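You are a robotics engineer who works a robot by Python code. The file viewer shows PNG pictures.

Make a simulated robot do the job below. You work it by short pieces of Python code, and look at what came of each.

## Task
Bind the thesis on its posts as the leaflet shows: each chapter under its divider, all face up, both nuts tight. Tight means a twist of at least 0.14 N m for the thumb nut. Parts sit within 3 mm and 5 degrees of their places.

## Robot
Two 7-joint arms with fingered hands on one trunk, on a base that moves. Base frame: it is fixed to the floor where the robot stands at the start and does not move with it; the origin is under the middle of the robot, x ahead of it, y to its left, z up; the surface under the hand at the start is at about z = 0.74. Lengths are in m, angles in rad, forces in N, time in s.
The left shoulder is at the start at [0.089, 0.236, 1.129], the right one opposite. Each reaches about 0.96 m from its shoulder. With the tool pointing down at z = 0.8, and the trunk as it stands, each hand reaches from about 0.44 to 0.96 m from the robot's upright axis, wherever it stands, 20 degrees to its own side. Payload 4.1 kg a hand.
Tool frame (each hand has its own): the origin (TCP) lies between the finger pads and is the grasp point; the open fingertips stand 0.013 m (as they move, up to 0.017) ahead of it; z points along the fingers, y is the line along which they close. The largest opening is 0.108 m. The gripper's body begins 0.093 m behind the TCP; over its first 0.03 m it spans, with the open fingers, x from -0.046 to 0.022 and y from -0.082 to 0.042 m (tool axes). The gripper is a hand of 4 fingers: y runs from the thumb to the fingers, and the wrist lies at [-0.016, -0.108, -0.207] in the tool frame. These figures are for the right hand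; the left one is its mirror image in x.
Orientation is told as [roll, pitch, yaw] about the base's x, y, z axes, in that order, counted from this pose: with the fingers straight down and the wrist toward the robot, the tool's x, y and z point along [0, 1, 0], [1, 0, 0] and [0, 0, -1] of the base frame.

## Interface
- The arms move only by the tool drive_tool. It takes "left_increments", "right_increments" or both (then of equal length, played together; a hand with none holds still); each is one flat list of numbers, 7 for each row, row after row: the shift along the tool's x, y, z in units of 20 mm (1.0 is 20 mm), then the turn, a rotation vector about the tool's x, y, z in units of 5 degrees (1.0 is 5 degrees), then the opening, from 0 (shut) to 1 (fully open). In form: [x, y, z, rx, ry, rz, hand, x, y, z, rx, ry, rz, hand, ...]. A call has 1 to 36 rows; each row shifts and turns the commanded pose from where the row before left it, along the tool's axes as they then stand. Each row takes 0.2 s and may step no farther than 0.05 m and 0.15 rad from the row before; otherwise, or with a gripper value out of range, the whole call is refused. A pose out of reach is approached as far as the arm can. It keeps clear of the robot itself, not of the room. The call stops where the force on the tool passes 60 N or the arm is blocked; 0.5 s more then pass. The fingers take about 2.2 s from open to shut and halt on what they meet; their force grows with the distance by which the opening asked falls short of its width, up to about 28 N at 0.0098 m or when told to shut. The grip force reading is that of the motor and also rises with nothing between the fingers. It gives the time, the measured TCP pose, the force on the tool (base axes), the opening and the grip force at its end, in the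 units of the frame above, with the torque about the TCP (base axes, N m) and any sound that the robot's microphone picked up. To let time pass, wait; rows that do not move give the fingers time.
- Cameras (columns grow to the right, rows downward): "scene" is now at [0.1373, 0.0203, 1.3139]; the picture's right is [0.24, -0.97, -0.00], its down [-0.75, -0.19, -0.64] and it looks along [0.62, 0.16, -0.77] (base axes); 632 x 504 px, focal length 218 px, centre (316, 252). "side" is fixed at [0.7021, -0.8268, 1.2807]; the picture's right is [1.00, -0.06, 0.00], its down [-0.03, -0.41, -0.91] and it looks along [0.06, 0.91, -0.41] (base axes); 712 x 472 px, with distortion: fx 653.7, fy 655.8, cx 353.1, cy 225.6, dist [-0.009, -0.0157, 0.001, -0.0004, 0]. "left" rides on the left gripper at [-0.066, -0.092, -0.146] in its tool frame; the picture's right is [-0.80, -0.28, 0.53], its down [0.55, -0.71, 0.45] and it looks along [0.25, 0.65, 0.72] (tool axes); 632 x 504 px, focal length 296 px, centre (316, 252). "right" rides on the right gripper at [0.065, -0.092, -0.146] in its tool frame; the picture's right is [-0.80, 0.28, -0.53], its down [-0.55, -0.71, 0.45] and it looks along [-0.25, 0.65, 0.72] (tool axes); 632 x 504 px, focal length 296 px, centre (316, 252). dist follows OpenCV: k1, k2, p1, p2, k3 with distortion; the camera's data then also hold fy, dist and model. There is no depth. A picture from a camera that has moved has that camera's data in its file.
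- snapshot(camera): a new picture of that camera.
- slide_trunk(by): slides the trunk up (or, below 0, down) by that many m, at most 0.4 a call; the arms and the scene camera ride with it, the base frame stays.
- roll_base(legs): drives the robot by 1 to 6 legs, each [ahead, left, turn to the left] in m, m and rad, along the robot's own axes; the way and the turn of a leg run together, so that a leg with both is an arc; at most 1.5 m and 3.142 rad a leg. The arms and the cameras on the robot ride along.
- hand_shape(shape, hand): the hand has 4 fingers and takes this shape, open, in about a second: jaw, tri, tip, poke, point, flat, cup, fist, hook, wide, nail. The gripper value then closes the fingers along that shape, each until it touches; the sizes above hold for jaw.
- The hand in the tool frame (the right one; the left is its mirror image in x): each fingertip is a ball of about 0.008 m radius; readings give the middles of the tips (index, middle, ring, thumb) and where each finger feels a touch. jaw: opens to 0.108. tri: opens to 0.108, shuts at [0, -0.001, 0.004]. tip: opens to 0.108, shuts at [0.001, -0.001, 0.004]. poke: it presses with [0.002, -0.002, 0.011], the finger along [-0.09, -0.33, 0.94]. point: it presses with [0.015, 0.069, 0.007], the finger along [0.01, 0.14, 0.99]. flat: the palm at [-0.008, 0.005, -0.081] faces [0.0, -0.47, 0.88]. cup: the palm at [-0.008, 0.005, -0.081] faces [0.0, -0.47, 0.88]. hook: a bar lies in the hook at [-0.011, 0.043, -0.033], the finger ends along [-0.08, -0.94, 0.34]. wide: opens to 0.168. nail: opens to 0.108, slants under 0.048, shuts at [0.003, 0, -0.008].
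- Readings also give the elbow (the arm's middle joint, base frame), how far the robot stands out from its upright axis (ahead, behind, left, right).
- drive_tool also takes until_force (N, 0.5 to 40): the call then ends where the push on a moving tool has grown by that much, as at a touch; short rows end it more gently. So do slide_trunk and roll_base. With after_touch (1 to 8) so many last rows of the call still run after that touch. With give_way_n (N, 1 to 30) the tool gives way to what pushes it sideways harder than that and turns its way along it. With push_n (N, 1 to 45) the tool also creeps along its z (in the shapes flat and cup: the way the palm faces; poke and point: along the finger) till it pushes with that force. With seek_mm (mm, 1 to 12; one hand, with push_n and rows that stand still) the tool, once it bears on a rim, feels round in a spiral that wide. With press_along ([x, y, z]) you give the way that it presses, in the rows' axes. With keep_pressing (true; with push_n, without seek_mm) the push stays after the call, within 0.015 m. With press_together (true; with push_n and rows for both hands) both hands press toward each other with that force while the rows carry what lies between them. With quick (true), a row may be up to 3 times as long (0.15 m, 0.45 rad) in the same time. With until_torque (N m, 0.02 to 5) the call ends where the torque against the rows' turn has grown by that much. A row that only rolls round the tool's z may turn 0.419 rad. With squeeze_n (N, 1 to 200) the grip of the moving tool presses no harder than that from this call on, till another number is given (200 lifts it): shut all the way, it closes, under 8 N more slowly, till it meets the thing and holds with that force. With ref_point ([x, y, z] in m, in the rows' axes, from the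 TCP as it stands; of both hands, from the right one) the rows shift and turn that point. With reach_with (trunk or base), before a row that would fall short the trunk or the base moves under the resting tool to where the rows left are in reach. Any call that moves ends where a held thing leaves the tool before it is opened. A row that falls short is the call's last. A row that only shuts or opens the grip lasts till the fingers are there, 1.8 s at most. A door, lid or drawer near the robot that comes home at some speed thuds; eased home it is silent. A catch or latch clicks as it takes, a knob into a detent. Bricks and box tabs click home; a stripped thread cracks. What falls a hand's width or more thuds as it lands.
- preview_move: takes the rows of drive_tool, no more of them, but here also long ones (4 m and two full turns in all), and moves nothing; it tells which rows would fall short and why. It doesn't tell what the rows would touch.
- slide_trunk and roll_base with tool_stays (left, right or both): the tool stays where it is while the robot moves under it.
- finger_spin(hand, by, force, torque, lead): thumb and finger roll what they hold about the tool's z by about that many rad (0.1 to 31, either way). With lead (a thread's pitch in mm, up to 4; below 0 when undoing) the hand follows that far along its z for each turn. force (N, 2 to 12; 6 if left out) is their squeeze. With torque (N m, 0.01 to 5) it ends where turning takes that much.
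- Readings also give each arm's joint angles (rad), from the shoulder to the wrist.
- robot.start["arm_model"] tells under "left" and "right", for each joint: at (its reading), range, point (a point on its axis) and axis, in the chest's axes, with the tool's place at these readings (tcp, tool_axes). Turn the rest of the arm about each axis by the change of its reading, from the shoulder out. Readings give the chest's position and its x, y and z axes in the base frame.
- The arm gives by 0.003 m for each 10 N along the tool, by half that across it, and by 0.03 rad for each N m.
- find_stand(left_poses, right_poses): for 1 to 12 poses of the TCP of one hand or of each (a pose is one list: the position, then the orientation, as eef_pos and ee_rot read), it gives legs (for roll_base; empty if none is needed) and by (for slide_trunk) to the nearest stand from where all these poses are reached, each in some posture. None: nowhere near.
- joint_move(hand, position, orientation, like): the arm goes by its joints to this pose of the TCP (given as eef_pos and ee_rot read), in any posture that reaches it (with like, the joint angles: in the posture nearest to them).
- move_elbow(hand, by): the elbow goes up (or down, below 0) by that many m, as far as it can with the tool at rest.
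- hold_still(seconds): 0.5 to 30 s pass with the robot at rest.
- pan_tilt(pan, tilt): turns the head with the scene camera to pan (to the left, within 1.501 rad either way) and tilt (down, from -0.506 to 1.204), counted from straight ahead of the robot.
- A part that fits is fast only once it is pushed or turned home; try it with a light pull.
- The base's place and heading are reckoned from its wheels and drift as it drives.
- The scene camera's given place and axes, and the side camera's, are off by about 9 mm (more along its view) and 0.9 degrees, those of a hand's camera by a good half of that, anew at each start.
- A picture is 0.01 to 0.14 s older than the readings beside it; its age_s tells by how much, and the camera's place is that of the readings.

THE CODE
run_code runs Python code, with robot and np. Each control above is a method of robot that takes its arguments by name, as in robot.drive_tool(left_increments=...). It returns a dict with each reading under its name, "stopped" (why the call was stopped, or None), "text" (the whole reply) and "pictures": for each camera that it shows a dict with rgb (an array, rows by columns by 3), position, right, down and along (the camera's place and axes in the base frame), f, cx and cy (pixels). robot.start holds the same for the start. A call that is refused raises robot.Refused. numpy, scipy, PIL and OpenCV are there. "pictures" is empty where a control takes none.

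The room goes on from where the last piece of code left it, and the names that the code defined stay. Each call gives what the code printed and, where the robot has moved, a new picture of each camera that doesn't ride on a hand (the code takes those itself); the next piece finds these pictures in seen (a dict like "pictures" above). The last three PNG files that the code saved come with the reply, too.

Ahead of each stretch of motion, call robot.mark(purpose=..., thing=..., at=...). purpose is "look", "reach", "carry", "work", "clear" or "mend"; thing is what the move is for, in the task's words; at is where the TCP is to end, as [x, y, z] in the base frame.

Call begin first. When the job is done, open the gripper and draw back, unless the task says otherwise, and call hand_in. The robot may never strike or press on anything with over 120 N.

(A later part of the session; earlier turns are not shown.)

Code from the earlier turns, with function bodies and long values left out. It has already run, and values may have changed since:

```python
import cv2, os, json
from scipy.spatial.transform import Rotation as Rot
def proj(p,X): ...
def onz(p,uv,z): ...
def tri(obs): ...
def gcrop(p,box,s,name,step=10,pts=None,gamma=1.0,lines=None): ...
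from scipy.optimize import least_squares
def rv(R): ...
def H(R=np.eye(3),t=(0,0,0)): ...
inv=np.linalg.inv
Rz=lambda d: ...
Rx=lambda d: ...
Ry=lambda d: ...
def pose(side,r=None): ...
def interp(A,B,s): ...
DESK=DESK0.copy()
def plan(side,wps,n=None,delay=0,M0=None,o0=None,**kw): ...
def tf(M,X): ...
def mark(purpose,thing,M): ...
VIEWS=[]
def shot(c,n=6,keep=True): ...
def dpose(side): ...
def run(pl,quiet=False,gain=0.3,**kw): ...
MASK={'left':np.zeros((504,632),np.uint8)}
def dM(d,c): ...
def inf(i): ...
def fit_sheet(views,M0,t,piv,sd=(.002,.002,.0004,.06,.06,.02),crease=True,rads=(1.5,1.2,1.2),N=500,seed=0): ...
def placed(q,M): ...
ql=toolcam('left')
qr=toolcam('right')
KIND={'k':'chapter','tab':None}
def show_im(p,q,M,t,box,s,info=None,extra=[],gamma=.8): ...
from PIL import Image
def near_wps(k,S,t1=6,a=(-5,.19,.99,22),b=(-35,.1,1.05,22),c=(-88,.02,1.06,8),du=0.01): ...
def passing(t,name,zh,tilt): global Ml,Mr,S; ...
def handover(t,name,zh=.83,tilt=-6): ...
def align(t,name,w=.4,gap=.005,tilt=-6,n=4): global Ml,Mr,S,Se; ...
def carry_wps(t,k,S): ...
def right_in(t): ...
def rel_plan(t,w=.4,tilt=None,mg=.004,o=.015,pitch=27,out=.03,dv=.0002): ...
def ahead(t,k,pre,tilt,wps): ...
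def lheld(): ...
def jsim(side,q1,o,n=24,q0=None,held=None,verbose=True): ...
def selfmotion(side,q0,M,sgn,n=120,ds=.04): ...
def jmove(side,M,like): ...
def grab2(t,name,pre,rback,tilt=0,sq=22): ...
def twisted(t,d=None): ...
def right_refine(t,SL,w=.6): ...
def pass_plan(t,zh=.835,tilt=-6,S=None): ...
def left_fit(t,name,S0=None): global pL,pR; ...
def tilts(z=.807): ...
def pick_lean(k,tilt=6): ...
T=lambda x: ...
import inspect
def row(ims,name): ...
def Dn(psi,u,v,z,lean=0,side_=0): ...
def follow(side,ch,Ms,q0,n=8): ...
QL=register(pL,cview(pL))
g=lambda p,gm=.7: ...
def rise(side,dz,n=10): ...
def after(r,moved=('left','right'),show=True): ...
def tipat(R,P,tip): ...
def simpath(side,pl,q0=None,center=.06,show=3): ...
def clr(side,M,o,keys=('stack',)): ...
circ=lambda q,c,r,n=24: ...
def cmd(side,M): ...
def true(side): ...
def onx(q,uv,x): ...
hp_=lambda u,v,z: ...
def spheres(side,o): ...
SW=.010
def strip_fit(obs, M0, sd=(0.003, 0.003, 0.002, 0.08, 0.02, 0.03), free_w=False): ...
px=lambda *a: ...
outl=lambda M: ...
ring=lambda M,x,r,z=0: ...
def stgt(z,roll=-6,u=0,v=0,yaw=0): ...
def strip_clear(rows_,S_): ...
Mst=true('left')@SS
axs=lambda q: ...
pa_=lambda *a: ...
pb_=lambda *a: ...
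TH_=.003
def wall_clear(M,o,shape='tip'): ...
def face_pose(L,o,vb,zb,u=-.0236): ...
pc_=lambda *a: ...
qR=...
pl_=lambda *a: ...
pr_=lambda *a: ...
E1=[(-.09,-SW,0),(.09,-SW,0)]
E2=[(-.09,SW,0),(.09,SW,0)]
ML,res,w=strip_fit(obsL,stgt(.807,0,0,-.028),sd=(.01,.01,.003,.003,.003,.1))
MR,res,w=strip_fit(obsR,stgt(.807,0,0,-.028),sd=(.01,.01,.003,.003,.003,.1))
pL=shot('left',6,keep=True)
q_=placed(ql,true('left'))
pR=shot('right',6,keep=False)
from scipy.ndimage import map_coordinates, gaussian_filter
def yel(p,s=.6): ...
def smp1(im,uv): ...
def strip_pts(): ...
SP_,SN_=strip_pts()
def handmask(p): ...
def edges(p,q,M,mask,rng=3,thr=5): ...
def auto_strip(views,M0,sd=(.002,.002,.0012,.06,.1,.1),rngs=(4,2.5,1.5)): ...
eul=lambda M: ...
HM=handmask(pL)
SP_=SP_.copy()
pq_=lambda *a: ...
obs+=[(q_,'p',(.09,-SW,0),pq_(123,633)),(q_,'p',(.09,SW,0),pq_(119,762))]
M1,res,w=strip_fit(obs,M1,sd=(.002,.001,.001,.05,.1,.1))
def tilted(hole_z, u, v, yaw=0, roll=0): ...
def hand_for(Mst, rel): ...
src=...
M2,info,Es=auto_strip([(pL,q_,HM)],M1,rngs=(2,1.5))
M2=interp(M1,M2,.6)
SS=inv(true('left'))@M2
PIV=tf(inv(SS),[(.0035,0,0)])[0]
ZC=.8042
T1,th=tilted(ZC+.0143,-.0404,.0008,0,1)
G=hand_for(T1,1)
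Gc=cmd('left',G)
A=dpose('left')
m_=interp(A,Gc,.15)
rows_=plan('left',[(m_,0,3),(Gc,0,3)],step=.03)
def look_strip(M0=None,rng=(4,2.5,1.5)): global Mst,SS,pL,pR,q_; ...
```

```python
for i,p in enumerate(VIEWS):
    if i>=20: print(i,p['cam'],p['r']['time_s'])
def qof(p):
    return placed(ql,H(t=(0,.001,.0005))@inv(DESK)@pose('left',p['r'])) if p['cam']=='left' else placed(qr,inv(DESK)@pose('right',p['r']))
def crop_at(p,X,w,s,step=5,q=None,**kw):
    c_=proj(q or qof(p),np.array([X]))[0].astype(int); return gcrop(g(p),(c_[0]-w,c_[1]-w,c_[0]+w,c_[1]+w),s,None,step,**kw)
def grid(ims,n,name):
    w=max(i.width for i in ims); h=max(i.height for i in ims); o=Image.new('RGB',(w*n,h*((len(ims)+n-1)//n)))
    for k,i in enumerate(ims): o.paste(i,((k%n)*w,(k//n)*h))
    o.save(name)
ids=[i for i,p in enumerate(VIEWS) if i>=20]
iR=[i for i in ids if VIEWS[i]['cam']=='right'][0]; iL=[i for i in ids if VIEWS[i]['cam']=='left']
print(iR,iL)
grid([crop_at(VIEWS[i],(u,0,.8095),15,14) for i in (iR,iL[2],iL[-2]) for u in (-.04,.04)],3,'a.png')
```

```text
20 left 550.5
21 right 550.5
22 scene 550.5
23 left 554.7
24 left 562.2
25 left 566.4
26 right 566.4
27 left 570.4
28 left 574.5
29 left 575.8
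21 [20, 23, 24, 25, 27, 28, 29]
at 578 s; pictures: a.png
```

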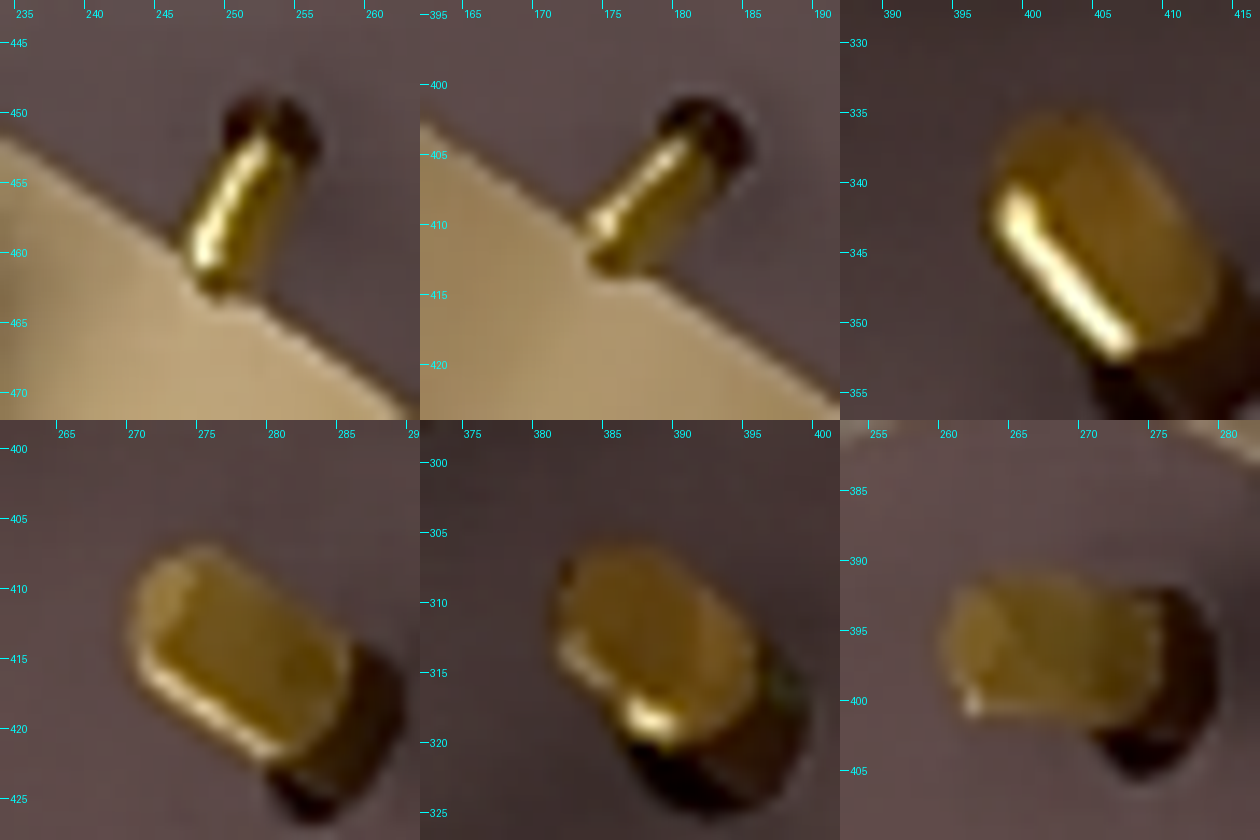

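```python
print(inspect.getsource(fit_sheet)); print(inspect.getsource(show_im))
KIND.update(k='plain',tab=None,thk=.003)
CV0=H(Rz(-.4),(.0003,.0008,.8025))
def cover_fit(p,q,mask,sd=(.0015,.0015,.0012,.003,.003,.005),N=250):
    return fit_sheet([(p,q,mask)],CV0,.003,np.array([0,-.02,0]),sd=sd,N=N)
HMb=HM.astype(MASK['left'].dtype)
ims=[]; CF={}
for i in (20,24,25,27,28,29,21,26):
    p=VIEWS[i]; q=qof(p); m=HMb if p['cam']=='left' else MASK['right']
    M,info=cover_fit(p,q,m); CF[i]=M; print(i,p['cam'],(M[:3,3]*1000).round(1),eul(M),inf(info))
    if i in (24,28,21): ims.append(show_im(p,q,M,.003,(100,90,632,504),1.6,info))
grid(ims,2,'a.png')
```

```text
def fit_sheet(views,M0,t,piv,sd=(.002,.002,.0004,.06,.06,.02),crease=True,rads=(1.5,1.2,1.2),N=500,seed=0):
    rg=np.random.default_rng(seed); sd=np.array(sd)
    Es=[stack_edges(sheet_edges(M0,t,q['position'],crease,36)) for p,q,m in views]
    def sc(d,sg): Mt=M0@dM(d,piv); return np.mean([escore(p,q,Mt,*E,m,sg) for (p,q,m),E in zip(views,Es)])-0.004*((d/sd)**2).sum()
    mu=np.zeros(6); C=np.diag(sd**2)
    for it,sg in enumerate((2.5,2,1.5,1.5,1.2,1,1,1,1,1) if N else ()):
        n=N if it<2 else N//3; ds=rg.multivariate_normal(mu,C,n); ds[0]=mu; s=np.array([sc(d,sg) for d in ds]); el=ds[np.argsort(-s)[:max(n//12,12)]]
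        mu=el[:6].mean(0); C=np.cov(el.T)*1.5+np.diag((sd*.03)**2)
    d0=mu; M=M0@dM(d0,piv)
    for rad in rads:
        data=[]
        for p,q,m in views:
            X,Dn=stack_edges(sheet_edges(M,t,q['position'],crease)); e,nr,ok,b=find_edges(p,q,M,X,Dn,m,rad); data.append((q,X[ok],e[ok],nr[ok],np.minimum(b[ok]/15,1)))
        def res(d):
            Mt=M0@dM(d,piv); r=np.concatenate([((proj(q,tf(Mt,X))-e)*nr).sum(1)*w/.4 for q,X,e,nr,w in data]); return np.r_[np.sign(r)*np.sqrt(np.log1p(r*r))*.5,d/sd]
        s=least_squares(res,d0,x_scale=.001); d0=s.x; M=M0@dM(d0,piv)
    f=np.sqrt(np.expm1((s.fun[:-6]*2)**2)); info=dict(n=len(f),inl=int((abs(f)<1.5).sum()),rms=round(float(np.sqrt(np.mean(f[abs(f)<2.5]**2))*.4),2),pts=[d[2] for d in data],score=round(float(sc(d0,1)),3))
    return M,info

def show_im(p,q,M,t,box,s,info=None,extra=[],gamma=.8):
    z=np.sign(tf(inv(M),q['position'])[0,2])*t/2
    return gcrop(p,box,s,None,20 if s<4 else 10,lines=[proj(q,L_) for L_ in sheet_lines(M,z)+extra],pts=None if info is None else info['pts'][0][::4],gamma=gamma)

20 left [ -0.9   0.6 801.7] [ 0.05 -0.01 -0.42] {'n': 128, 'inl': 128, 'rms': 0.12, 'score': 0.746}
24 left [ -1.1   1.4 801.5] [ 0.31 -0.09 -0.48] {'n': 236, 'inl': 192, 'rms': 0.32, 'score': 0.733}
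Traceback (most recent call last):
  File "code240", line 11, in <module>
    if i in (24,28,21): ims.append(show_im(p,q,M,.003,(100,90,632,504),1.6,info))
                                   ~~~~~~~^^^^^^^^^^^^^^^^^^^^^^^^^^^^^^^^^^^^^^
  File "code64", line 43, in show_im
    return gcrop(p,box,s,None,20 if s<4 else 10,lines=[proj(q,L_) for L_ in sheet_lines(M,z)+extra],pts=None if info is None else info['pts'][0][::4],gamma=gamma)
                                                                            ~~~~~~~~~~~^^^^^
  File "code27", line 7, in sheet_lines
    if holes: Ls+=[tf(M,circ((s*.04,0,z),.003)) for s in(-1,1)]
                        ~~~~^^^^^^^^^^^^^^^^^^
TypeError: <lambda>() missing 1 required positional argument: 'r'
at 578 s; pictures: none, as the robot has not moved
```

```python
circ=lambda c,r,n=25:np.array(c)+r*np.c_[np.cos(np.linspace(0,2*np.pi,n)),np.sin(np.linspace(0,2*np.pi,n)),np.zeros(n)]
CV0=H(Rz(-.42),(0,.0008,.802))
ims=[]; CF={}
for i in (20,24,25,27,28,29,21,26):
    p=VIEWS[i]; q=qof(p); m=HMb if p['cam']=='left' else MASK['right']
    M,info=cover_fit(p,q,m); CF[i]=M; print(i,p['cam'],(M[:3,3]*1000).round(1),eul(M),inf(info))
    if i in (24,28,21): ims.append(show_im(p,q,M,.003,(100,90,632,504),1.5,info))
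MCn,info=cover_fit(pL,q_,HMb); print('now',(MCn[:3,3]*1000).round(1),eul(MCn),inf(info)); ims.append(show_im(pL,q_,MCn,.003,(100,90,632,504),1.5,info))
grid(ims,2,'a.png')
qc=lambda i:placed(qof(VIEWS[i]),CV0@inv(CF[i]))
for nm,o in (('near',[(24,(402.2,339.3)),(28,(385.8,310.5)),(21,(249.8,461.3)),(29,pl_(870,500)),(25,pl_(907,570))]),('far',[(24,(273.6,410.6)),(28,(263.5,396.2)),(21,(176.3,411.4)),(29,pl_(388,830))])):
    X,res=tri([(qc(i),np.array(uv)) for i,uv in o]); print(nm,(X*1000).round(2),res)
```

```text
20 left [ -1.    0.5 801.7] [ 0.03 -0.   -0.42] {'n': 128, 'inl': 128, 'rms': 0.12, 'score': 0.749}
24 left [ -1.2   1.4 801.5] [ 0.31 -0.09 -0.47] {'n': 236, 'inl': 192, 'rms': 0.33, 'score': 0.738}
25 left [ -1.    1.5 802.9] [ 0.14 -0.1  -0.43] {'n': 171, 'inl': 170, 'rms': 0.14, 'score': 0.739}
27 left [ -0.7   1.4 802.8] [ 0.17 -0.13 -0.51] {'n': 175, 'inl': 174, 'rms': 0.16, 'score': 0.743}
28 left [ -0.1   1.9 802. ] [ 0.11 -0.09 -0.57] {'n': 174, 'inl': 174, 'rms': 0.15, 'score': 0.751}
29 left [ -0.2   1.9 802.6] [ 0.17 -0.11 -0.49] {'n': 173, 'inl': 173, 'rms': 0.12, 'score': 0.74}
21 right [ -0.7  -2.  802.5] [ 0.24 -0.02 -0.44] {'n': 212, 'inl': 207, 'rms': 0.19, 'score': 0.73}
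26 right [  0.3  -1.6 801.7] [ 0.28 -0.   -0.45] {'n': 203, 'inl': 196, 'rms': 0.22, 'score': 0.692}
now [ -0.9   0.8 802.5] [ 0.29 -0.17 -0.41] {'n': 193, 'inl': 182, 'rms': 0.3, 'score': 0.735}
near [-40.26   0.26 814.09] [array([-0.8, -1.1]), array([0.5, 0.7]), array([-0.2, -0.3]), array([-0.4, -0.4]), array([1.1, 0.5])]
far [ 39.62   0.15 814.03] [array([ 0.1, -0.2]), array([0.5, 0.3]), array([-0.4,  0. ]), array([-0. , -0.4])]
at 578 s; pictures: a.png
```

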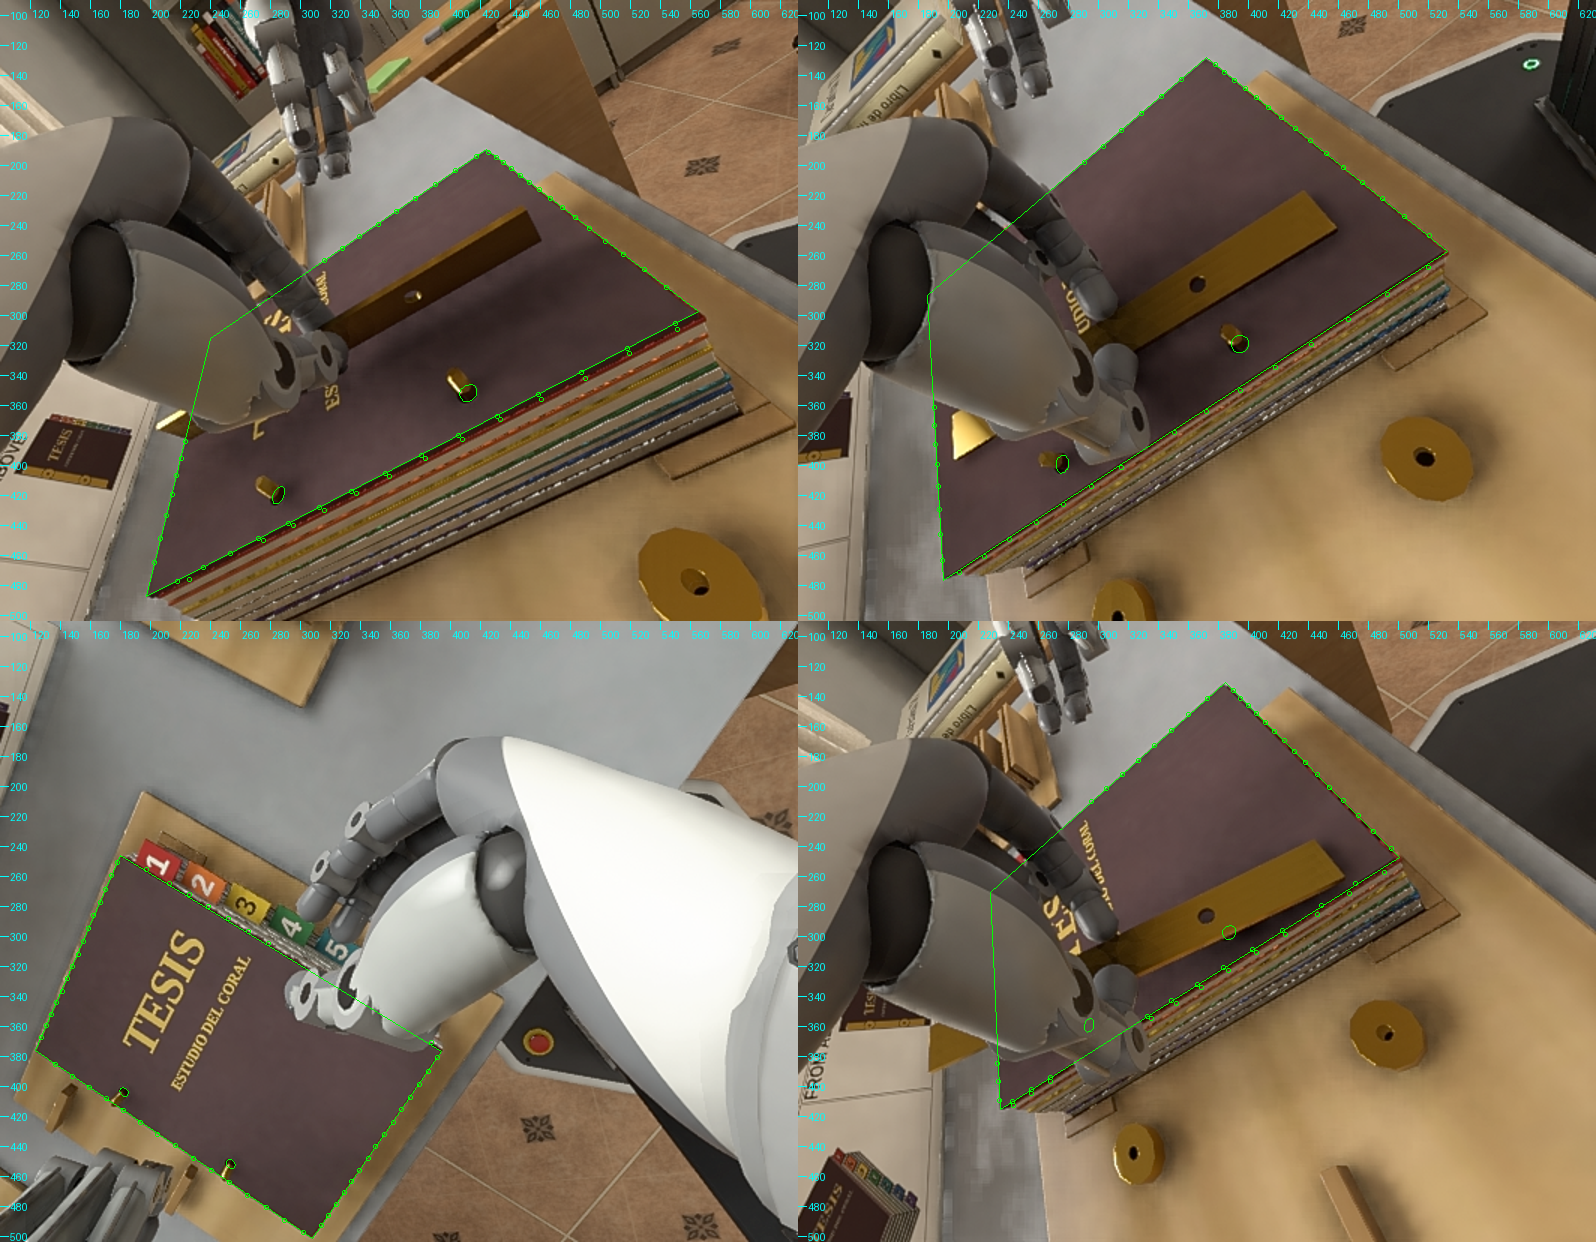

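```python
PN_=np.array([-.04026,.00026,.8141]); PF_=np.array([.03962,.00015,.8141]); ZC=.8035
SP0,_=strip_pts()
def sil(q,M):
    P=SP0.copy(); cpos=tf(inv(M),q['position'])[0]; P[((cpos-SP0)*SN_).sum(1)>0,2]=-TH_; return P
def edges2(p,q,M,mask,rng):
    global SP_
    SP_=sil(q,M); return [(SP_[i].copy(),e,n) for i,e,n in edges(p,q,M,mask,rng)]
def auto2(views,M0,pts=(),sd=(.002,.002,.002,.06,.1,.1),rngs=(4,2.5,1.5)):
    M=M0
    for rng in rngs:
        Es=[edges2(p,q,M,m,rng) for p,q,m in views]; Dt=[(q,np.array([e[0] for e in E]),np.array([e[1] for e in E]),np.array([e[2] for e in E])) for (p,q,m),E in zip(views,Es) if E]
        def f(d,pr=True):
            Mm=M0@dM(d,np.zeros(3)); r=np.concatenate([((proj(q,tf(Mm,X))-e)*n).sum(1) for q,X,e,n in Dt]); rp=np.array([proj(q,tf(Mm,[X]))[0]-uv for q,X,uv in pts]).ravel()
            return np.r_[np.sign(r)*np.sqrt(np.log1p((r/.35)**2))*.5,rp/.3,d/np.array(sd)] if pr else (r,rp)
        d0=inv(M0)@M; s_=least_squares(f,np.r_[d0[:3,3],rv(d0[:3,:3])]+1e-4,x_scale=.001); M=M0@dM(s_.x,np.zeros(3))
    r,rp=f(s_.x,False); return M,{'n':[len(E) for E in Es],'inl':int((abs(r)<.6).sum()),'rms':round(float(np.sqrt(np.mean(r[abs(r)<.6]**2))),2),'pts':rp.round(1).tolist()},Es
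def regs(n=6):
    global pL,pR,QL,QR,TW
    pL=shot('left',n,keep=False); pR=shot('right',n,keep=False)
    q0=placed(ql,true('left')); Mc,i1=cover_fit(pL,q0,HMb); QL=placed(q0,CV0@inv(Mc)); TW=CV0@inv(Mc)@true('left')
    q1=placed(qr,inv(DESK)@pose('right')); Mr_,i2=cover_fit(pR,placed(q1,H(t=(0,.0026,0))),MASK['right']); QR=placed(q1,CV0@inv(Mr_)@H(t=(0,.0026,0)))
    print(' reg',((TW[:3,3]-true('left')[:3,3])*1000).round(1),inf(i1),((Mr_[:3,3]-CV0[:3,3])*1000).round(1),inf(i2))
def look2(M0=None,hl=None,hr=None,rngs=(4,2.5,1.5),new=True):
    global Mst,SS
    if new: regs()
    pts=([(QL,(-.04,0,0),np.array(hl))] if hl else [])+([(QR,(-.04,0,0),np.array(hr))] if hr else [])
    Mst,info,Es=auto2([(pL,QL,HM),(pR,QR,None)],TW@SS if M0 is None else M0,pts,rngs=rngs); SS=inv(TW)@Mst
    U=tf(Mst,[(-.09,0,-TH_),(-.04,0,-TH_),(.04,0,-TH_)])
    print(' strip',Mst[:3,3],eul(Mst),info,'\n end above cover %.1f'%((U[0,2]-ZC)*1000),'near hole - post top',((U[1]-PN_)*1000).round(1),'far',((U[2]-PF_)*1000).round(1))
    ax=lambda q:[proj(q,np.array([P-[0,0,.0106],P])) for P in (PN_,PF_)]+[proj(q,circ(P,.0025)) for P in (PN_,PF_)]
    gcrop(g(pL),(160,210,490,430),4,'a.png',10,lines=[proj(QL,outl(Mst)),proj(QL,ring(Mst,-.04,.0034))]+ax(QL),pts=[e[1] for e in Es[0]])
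    gcrop(g(pR),(100,350,330,504),5.5,'b.png',10,lines=[proj(QR,outl(Mst)),proj(QR,ring(Mst,-.04,.0034)),proj(QR,ring(Mst,.04,.0034))]+ax(QR),pts=[e[1] for e in Es[1]])
regs(); look2(H(t=(0,0,-.002))@Mst@H(Ry(-1)),hl=(372.0,286.5),hr=(247.2,469.6),new=False)
```

```text
reg [ 1.   0.1 -0.5] {'n': 192, 'inl': 178, 'rms': 0.31, 'score': 0.735} [ 0.1  0.7 -0.1] {'n': 201, 'inl': 190, 'rms': 0.25, 'score': 0.694}
 strip [-0.0017  0.0001  0.8322] [ -4.95 -16.05  -0.69] {'n': [59, 84], 'inl': 115, 'rms': 0.22, 'pts': [0.5, 0.2, -0.4, 0.5]} 
 end above cover 0.9 near hole - post top [ 0.9 -0.   4.1] far [-2.1 -0.8 26.3]
at 578 s; pictures: a.png, b.png
```

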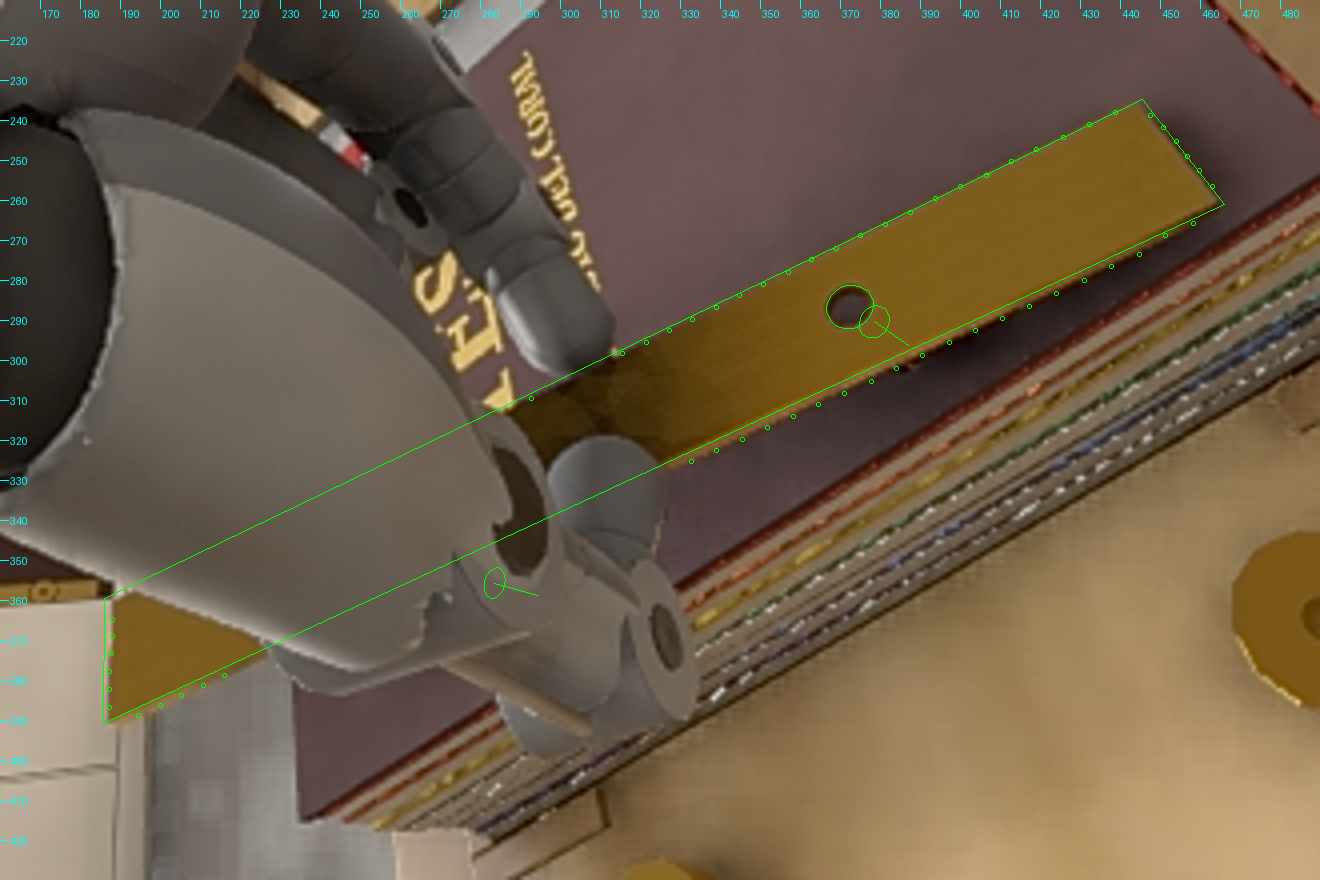

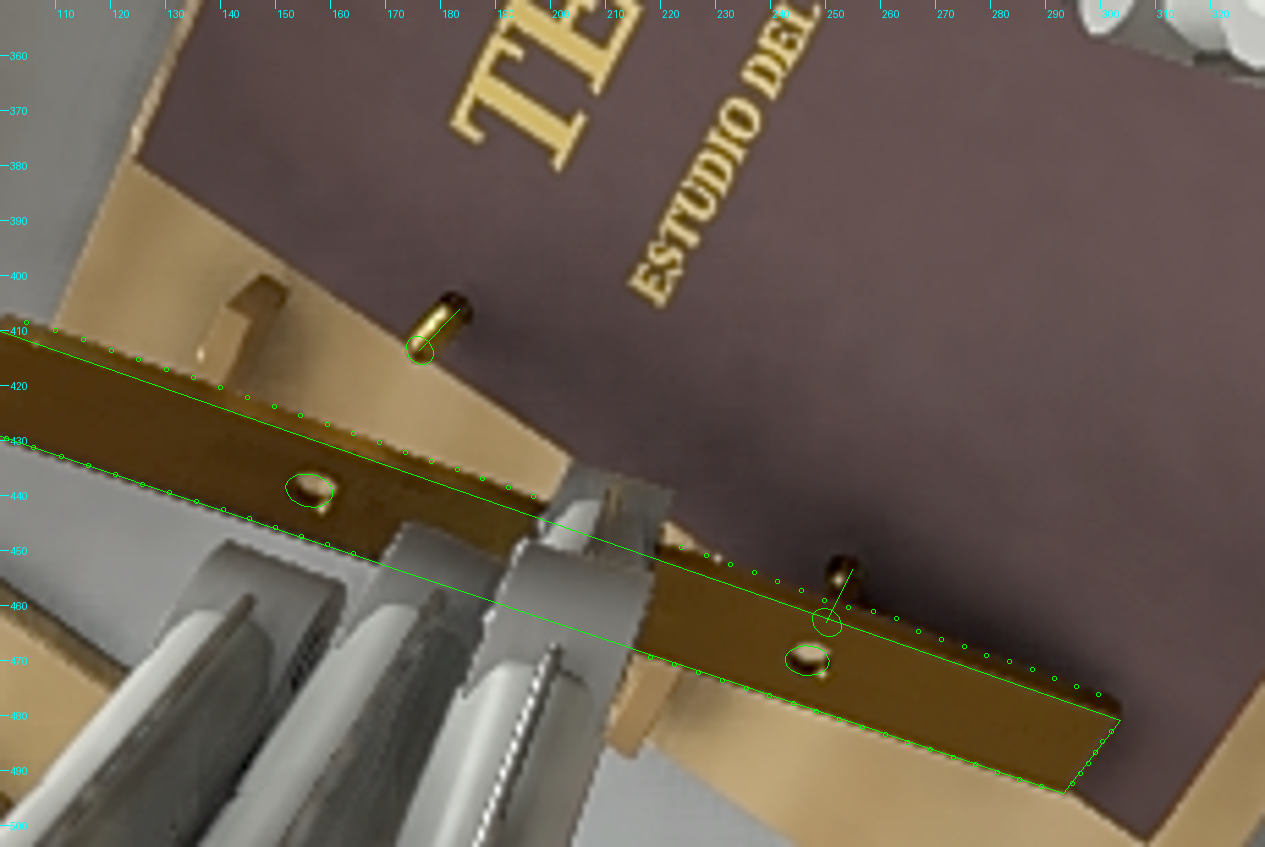

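```python
PIV=tf(inv(SS),[(.0035,0,0)])[0]; roll=eul(Mst)[0]; print(PIV,eul(TW@H(Rx(180))))
def strip_at(h,du=0,dv=0,yaw=0):
    th=np.degrees(np.arcsin(max(h-.0006,0)/.05)); return tipat(Rz(yaw)@Ry(-th)@Rx(roll),(PN_[0]+du,PN_[1]+dv,ZC+h+.0015),(-.04,0,-.0015))
def hand_at(h,f,**kw):
    # f: share of the hand's pitch that is taken out
    R_=Rz(-eul(Mst)[2]+kw.get('yaw',0))@Ry(f*hp0)@TW[:3,:3]; G=tipat(R_,tf(strip_at(h,**kw),[PIV])[0],(.0035,0,0)); return G@inv(TW)@dpose('left')
hp0=-eul(TW@H(Rx(180)))[1]; print(hp0)
rows_=[(hand_at(h,f),0) for h,f in [(.0138,.05),(.0125,.15),(.0112,.25),(.010,.35),(.0088,.45),(.0072,.6),(.0056,.7)]]
print([np.round(r_[0][:3,3],4).tolist() for r_ in rows_],dpose('left')[:3,3])
mark('carry','brass strip onto the posts',rows_[-1][0]); run({'left':rows_},gain=.5)
look2(strip_at(.0056))
```

```text
[ 0.0043 -0.0006 -0.0027] [-3.42 -6.03  0.31]
6.03
[[-0.0017, -0.0016, 0.8291], [-0.0014, -0.0016, 0.8267], [-0.0012, -0.0016, 0.8243], [-0.001, -0.0016, 0.822], [-0.0009, -0.0016, 0.8198], [-0.0007, -0.0016, 0.8169], [-0.0006, -0.0016, 0.8139]] [-0.0013 -0.0019  0.8305]
   left at [-0.0006 -0.0013  0.8152] err mm [-0.1  0.3  1.3] deg [-0.26 -0.08  0.08] F [ 0.8  0.6 -0.8] open 0.0109 grip 5.3 q [ 0.06  1.22 -1.22  1.7  -0.53  0.18  0.96]
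 t 579.4 stopped: None ['left_touch: [[0.0015, 0.0106, -0.0011], -, -, [0.0037, -0.0107, -0.0003]]']
 reg [ 0.6 -0.4 -0.3] {'n': 169, 'inl': 152, 'rms': 0.29, 'score': 0.73} [-0.   0.6 -0.4] {'n': 189, 'inl': 177, 'rms': 0.26, 'score': 0.649}
 strip [-0.0014  0.0007  0.8165] [-4.07 -5.31  0.59] {'n': [52, 82], 'inl': 119, 'rms': 0.29, 'pts': []} 
 end above cover 1.7 near hole - post top [-0.7 -0.2 -4.3] far [-0.9  0.7  3.1]
at 579 s; pictures: scene, side, a.png, b.png
```

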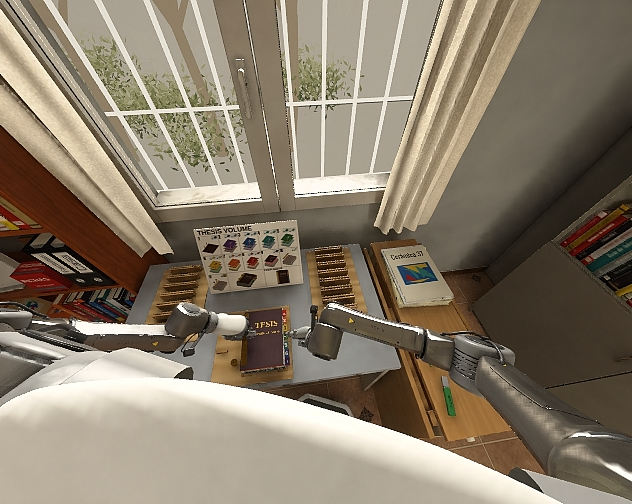

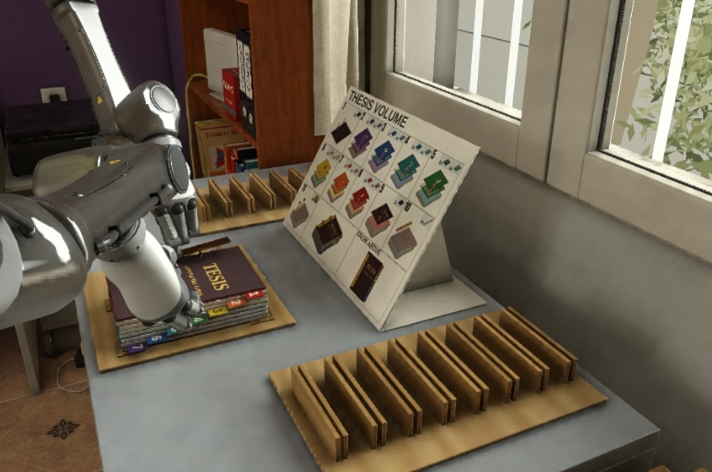

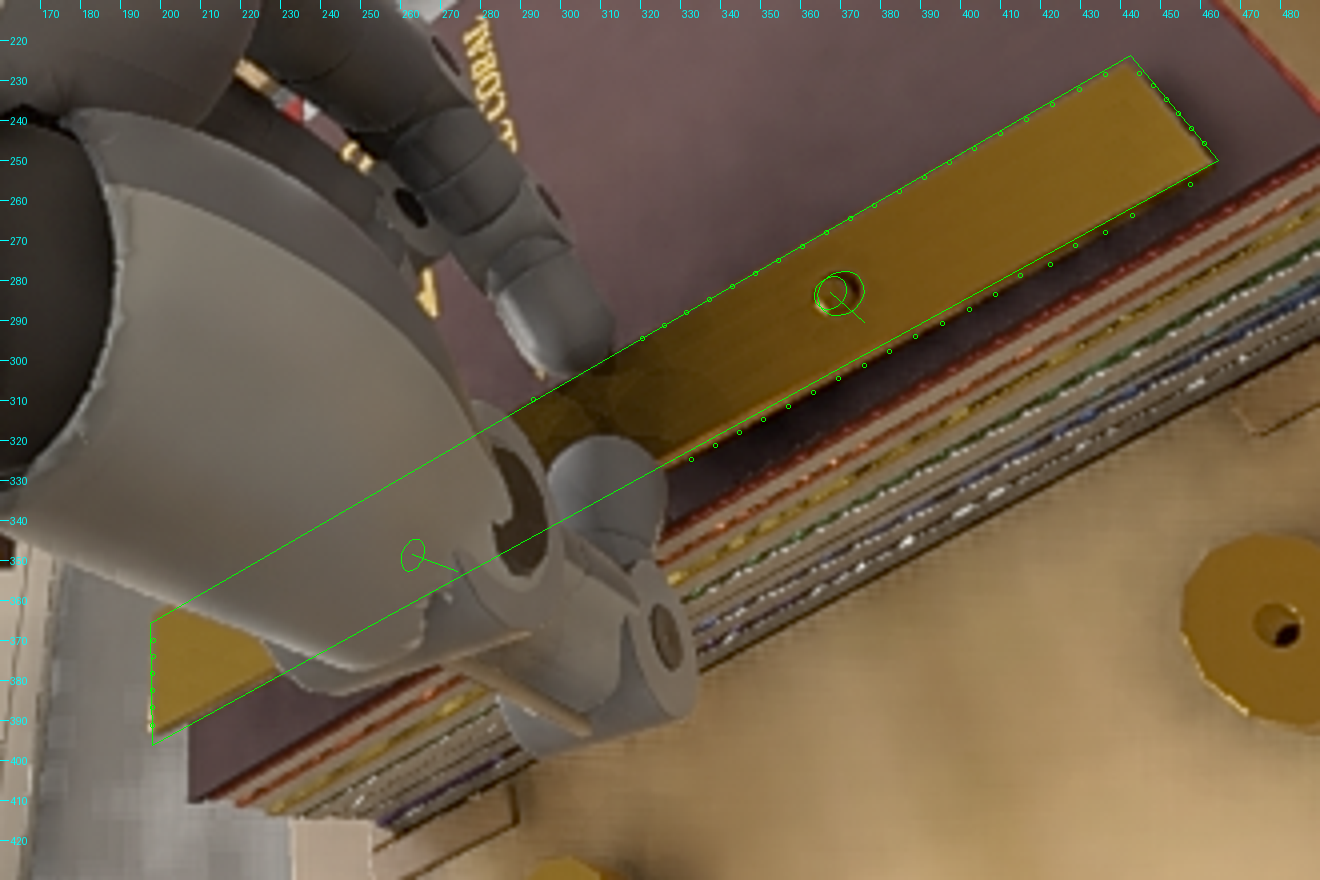

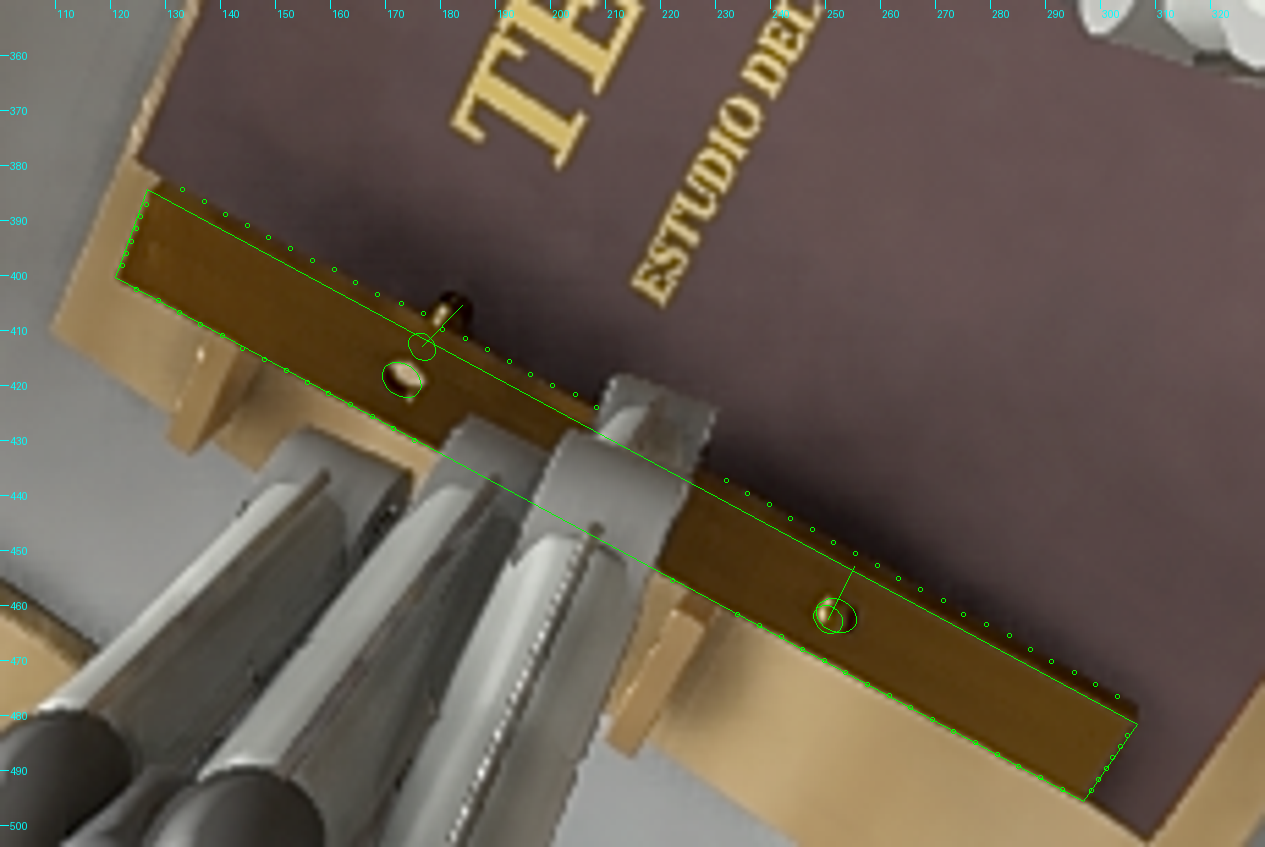

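```python
A=dpose('left'); c0=A[:3,3]
def dn(dz,du,f): return (H(t=(du,-.0001,dz))@H(t=c0)@H(Ry(1.8*f))@H(t=-c0)@A,0)
rows_=[dn(-.0007,.0009,.1),dn(-.002,.001,.25),dn(-.0035,.001,.4),dn(-.005,.001,.55),dn(-.007,.001,.7),dn(-.009,.001,.9),dn(-.0105,.001,1)]
mark('carry','brass strip onto the posts',rows_[-1][0]); run({'left':rows_},gain=.5,until_force=3)
look2(H(t=(-.0003,.0002,ZC+.0035)))
```

```text
left at [-0.0008 -0.0019  0.8056] err mm [-1.3 -0.3  1.5] deg [-0.04 -0.12  0.11] F [-1.1 -0.   1. ] open 0.0111 grip 5.1 q [ 0.09  1.2  -1.25  1.66 -0.52  0.22  0.97]
 t 581.2 stopped: None ['left_touch: [[0.0022, 0.0097, -0.0002], -, -, [0.0035, -0.0091, -0.0016]]']
 reg [ 0.6 -0.5 -0.3] {'n': 175, 'inl': 144, 'rms': 0.31, 'score': 0.741} [0.1 0.6 0. ] {'n': 206, 'inl': 199, 'rms': 0.24, 'score': 0.718}
 strip [-0.0007 -0.0003  0.8075] [ 1.51 -0.7   0.12] {'n': [55, 55], 'inl': 87, 'rms': 0.21, 'pts': []} 
 end above cover -0.1 near hole - post top [ -0.4  -0.6 -10.1] far [-0.3 -0.3 -9.1]
at 581 s; pictures: scene, side, a.png, b.png
```

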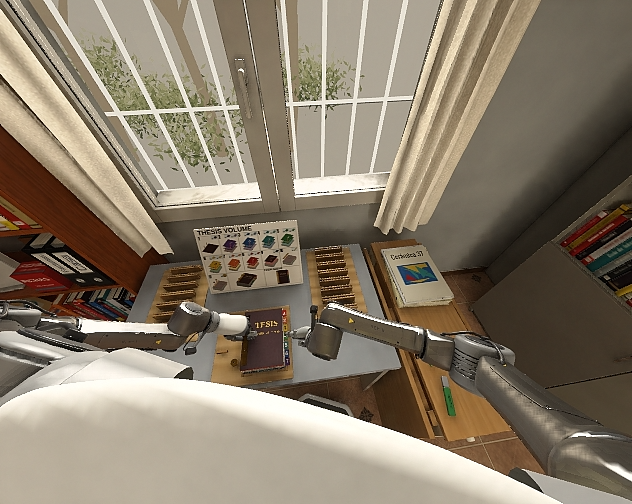

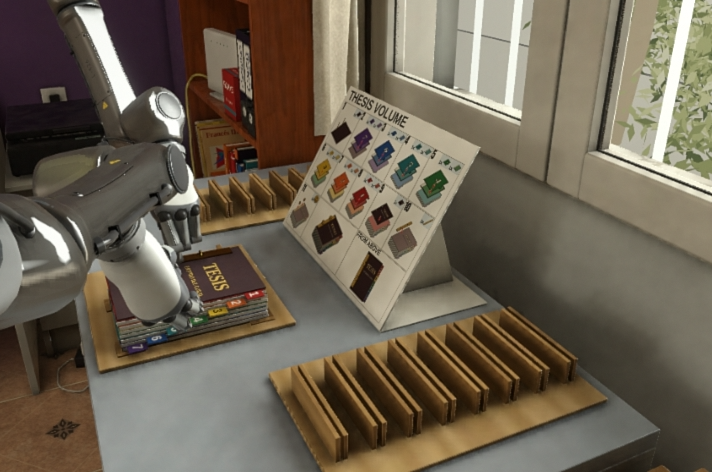

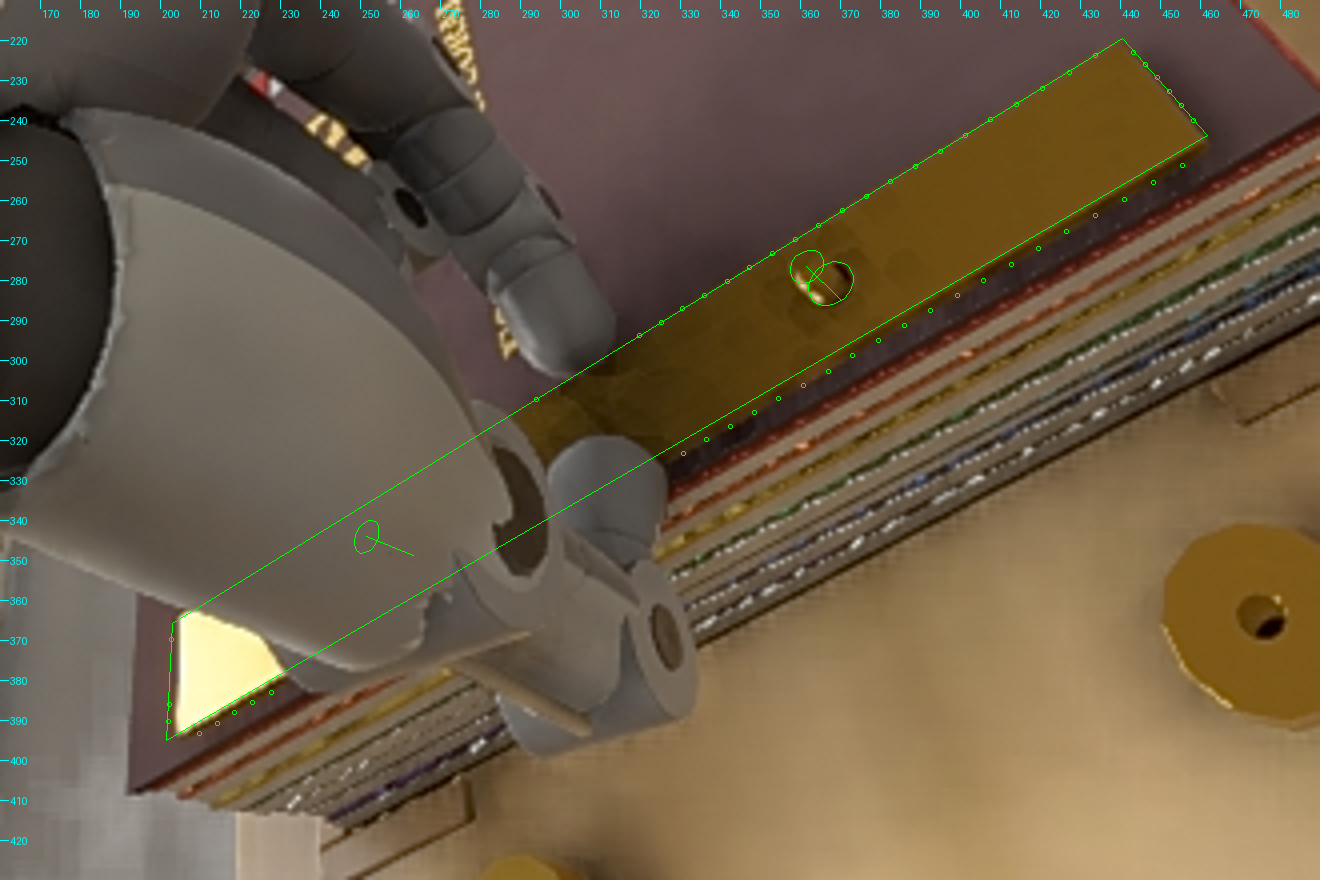

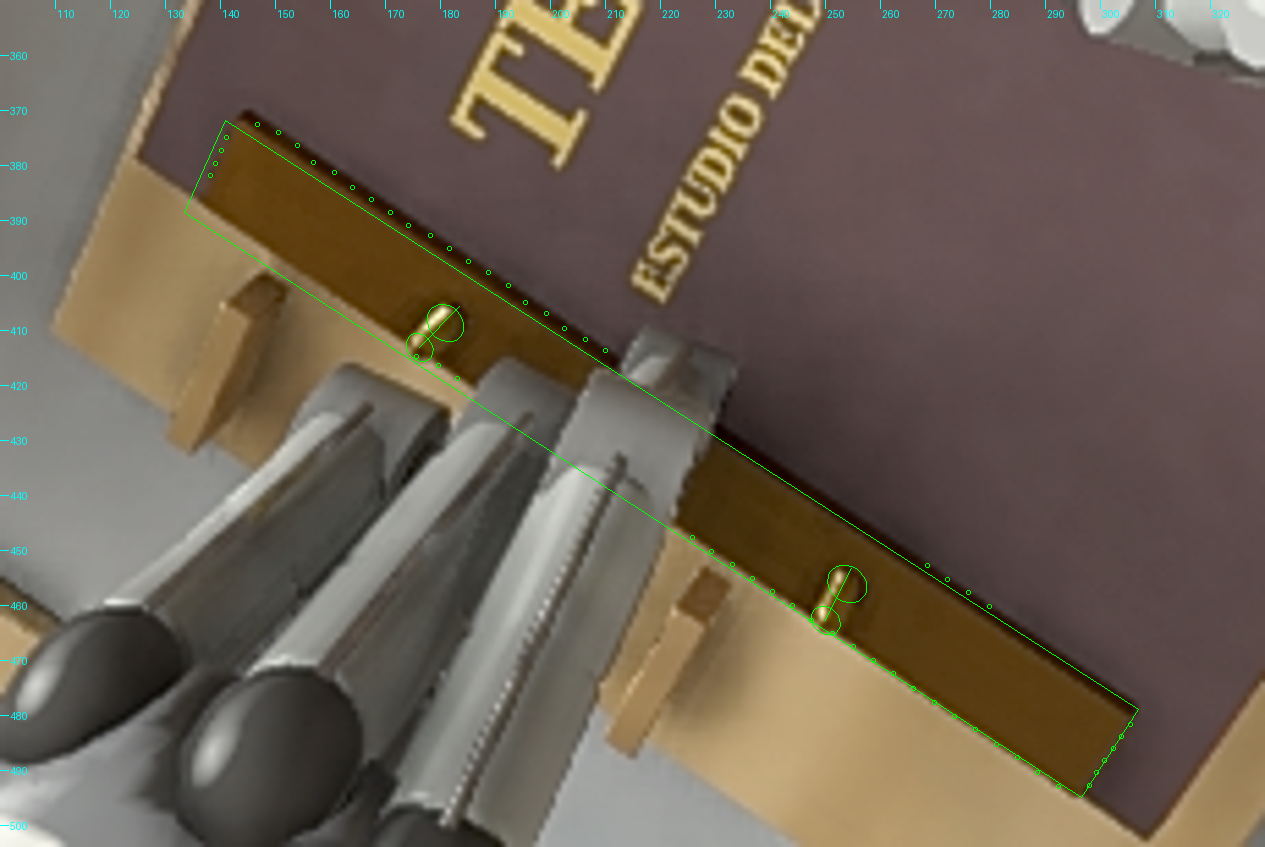

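```python
A=dpose('left'); B=H(t=(.006,.012,.034))@A
rows_=[(A,.018),(H(t=(0,0,.001))@A,.026),(H(t=(0,0,.008))@A,.032),(H(t=(.002,.004,.022))@A,.04),(B,.048)]
mark('clear','brass strip',B); run({'left':rows_},gain=.6)
regs(); V_strip=(pL,QL,pR,QR)
for nm,uv in (('nN',proj(QL,np.array([[-.064,.049,.7614]]))[0]),('nF',proj(QL,np.array([[.061,.046,.7614]]))[0])): print(nm,uv)
row([crop_at(pL,(-.064,.049,.7614),32,9,10,q=QL,lines=[proj(QL,circ((-.064,.049,.7614),.012))]),crop_at(pL,(.061,.046,.7614),32,9,10,q=QL,lines=[proj(QL,circ((.061,.046,.7614),.012))])],'a.png')
gcrop(g(pR),(110,340,330,504),5.5,'b.png',10)
```

```text
left at [0.0064 0.013  0.8377] err mm [ 0.6  2.7 -1.1] deg [-0.02 -0.06  0.06] F [ 0.9 -0.1 -0.8] open 0.0462 grip 0.1 q [ 0.1   1.3  -1.24  1.74 -0.51  0.22  1.  ]
 t 583.3 stopped: None []
 reg [ 1.4 -1.6  0.2] {'n': 132, 'inl': 132, 'rms': 0.11, 'score': 0.736} [0.2 0.6 0.2] {'n': 212, 'inl': 204, 'rms': 0.25, 'score': 0.719}
nN [485.7198 353.5903]
nF [323.3324 425.3546]
at 583 s; pictures: scene, side, a.png, b.png
```

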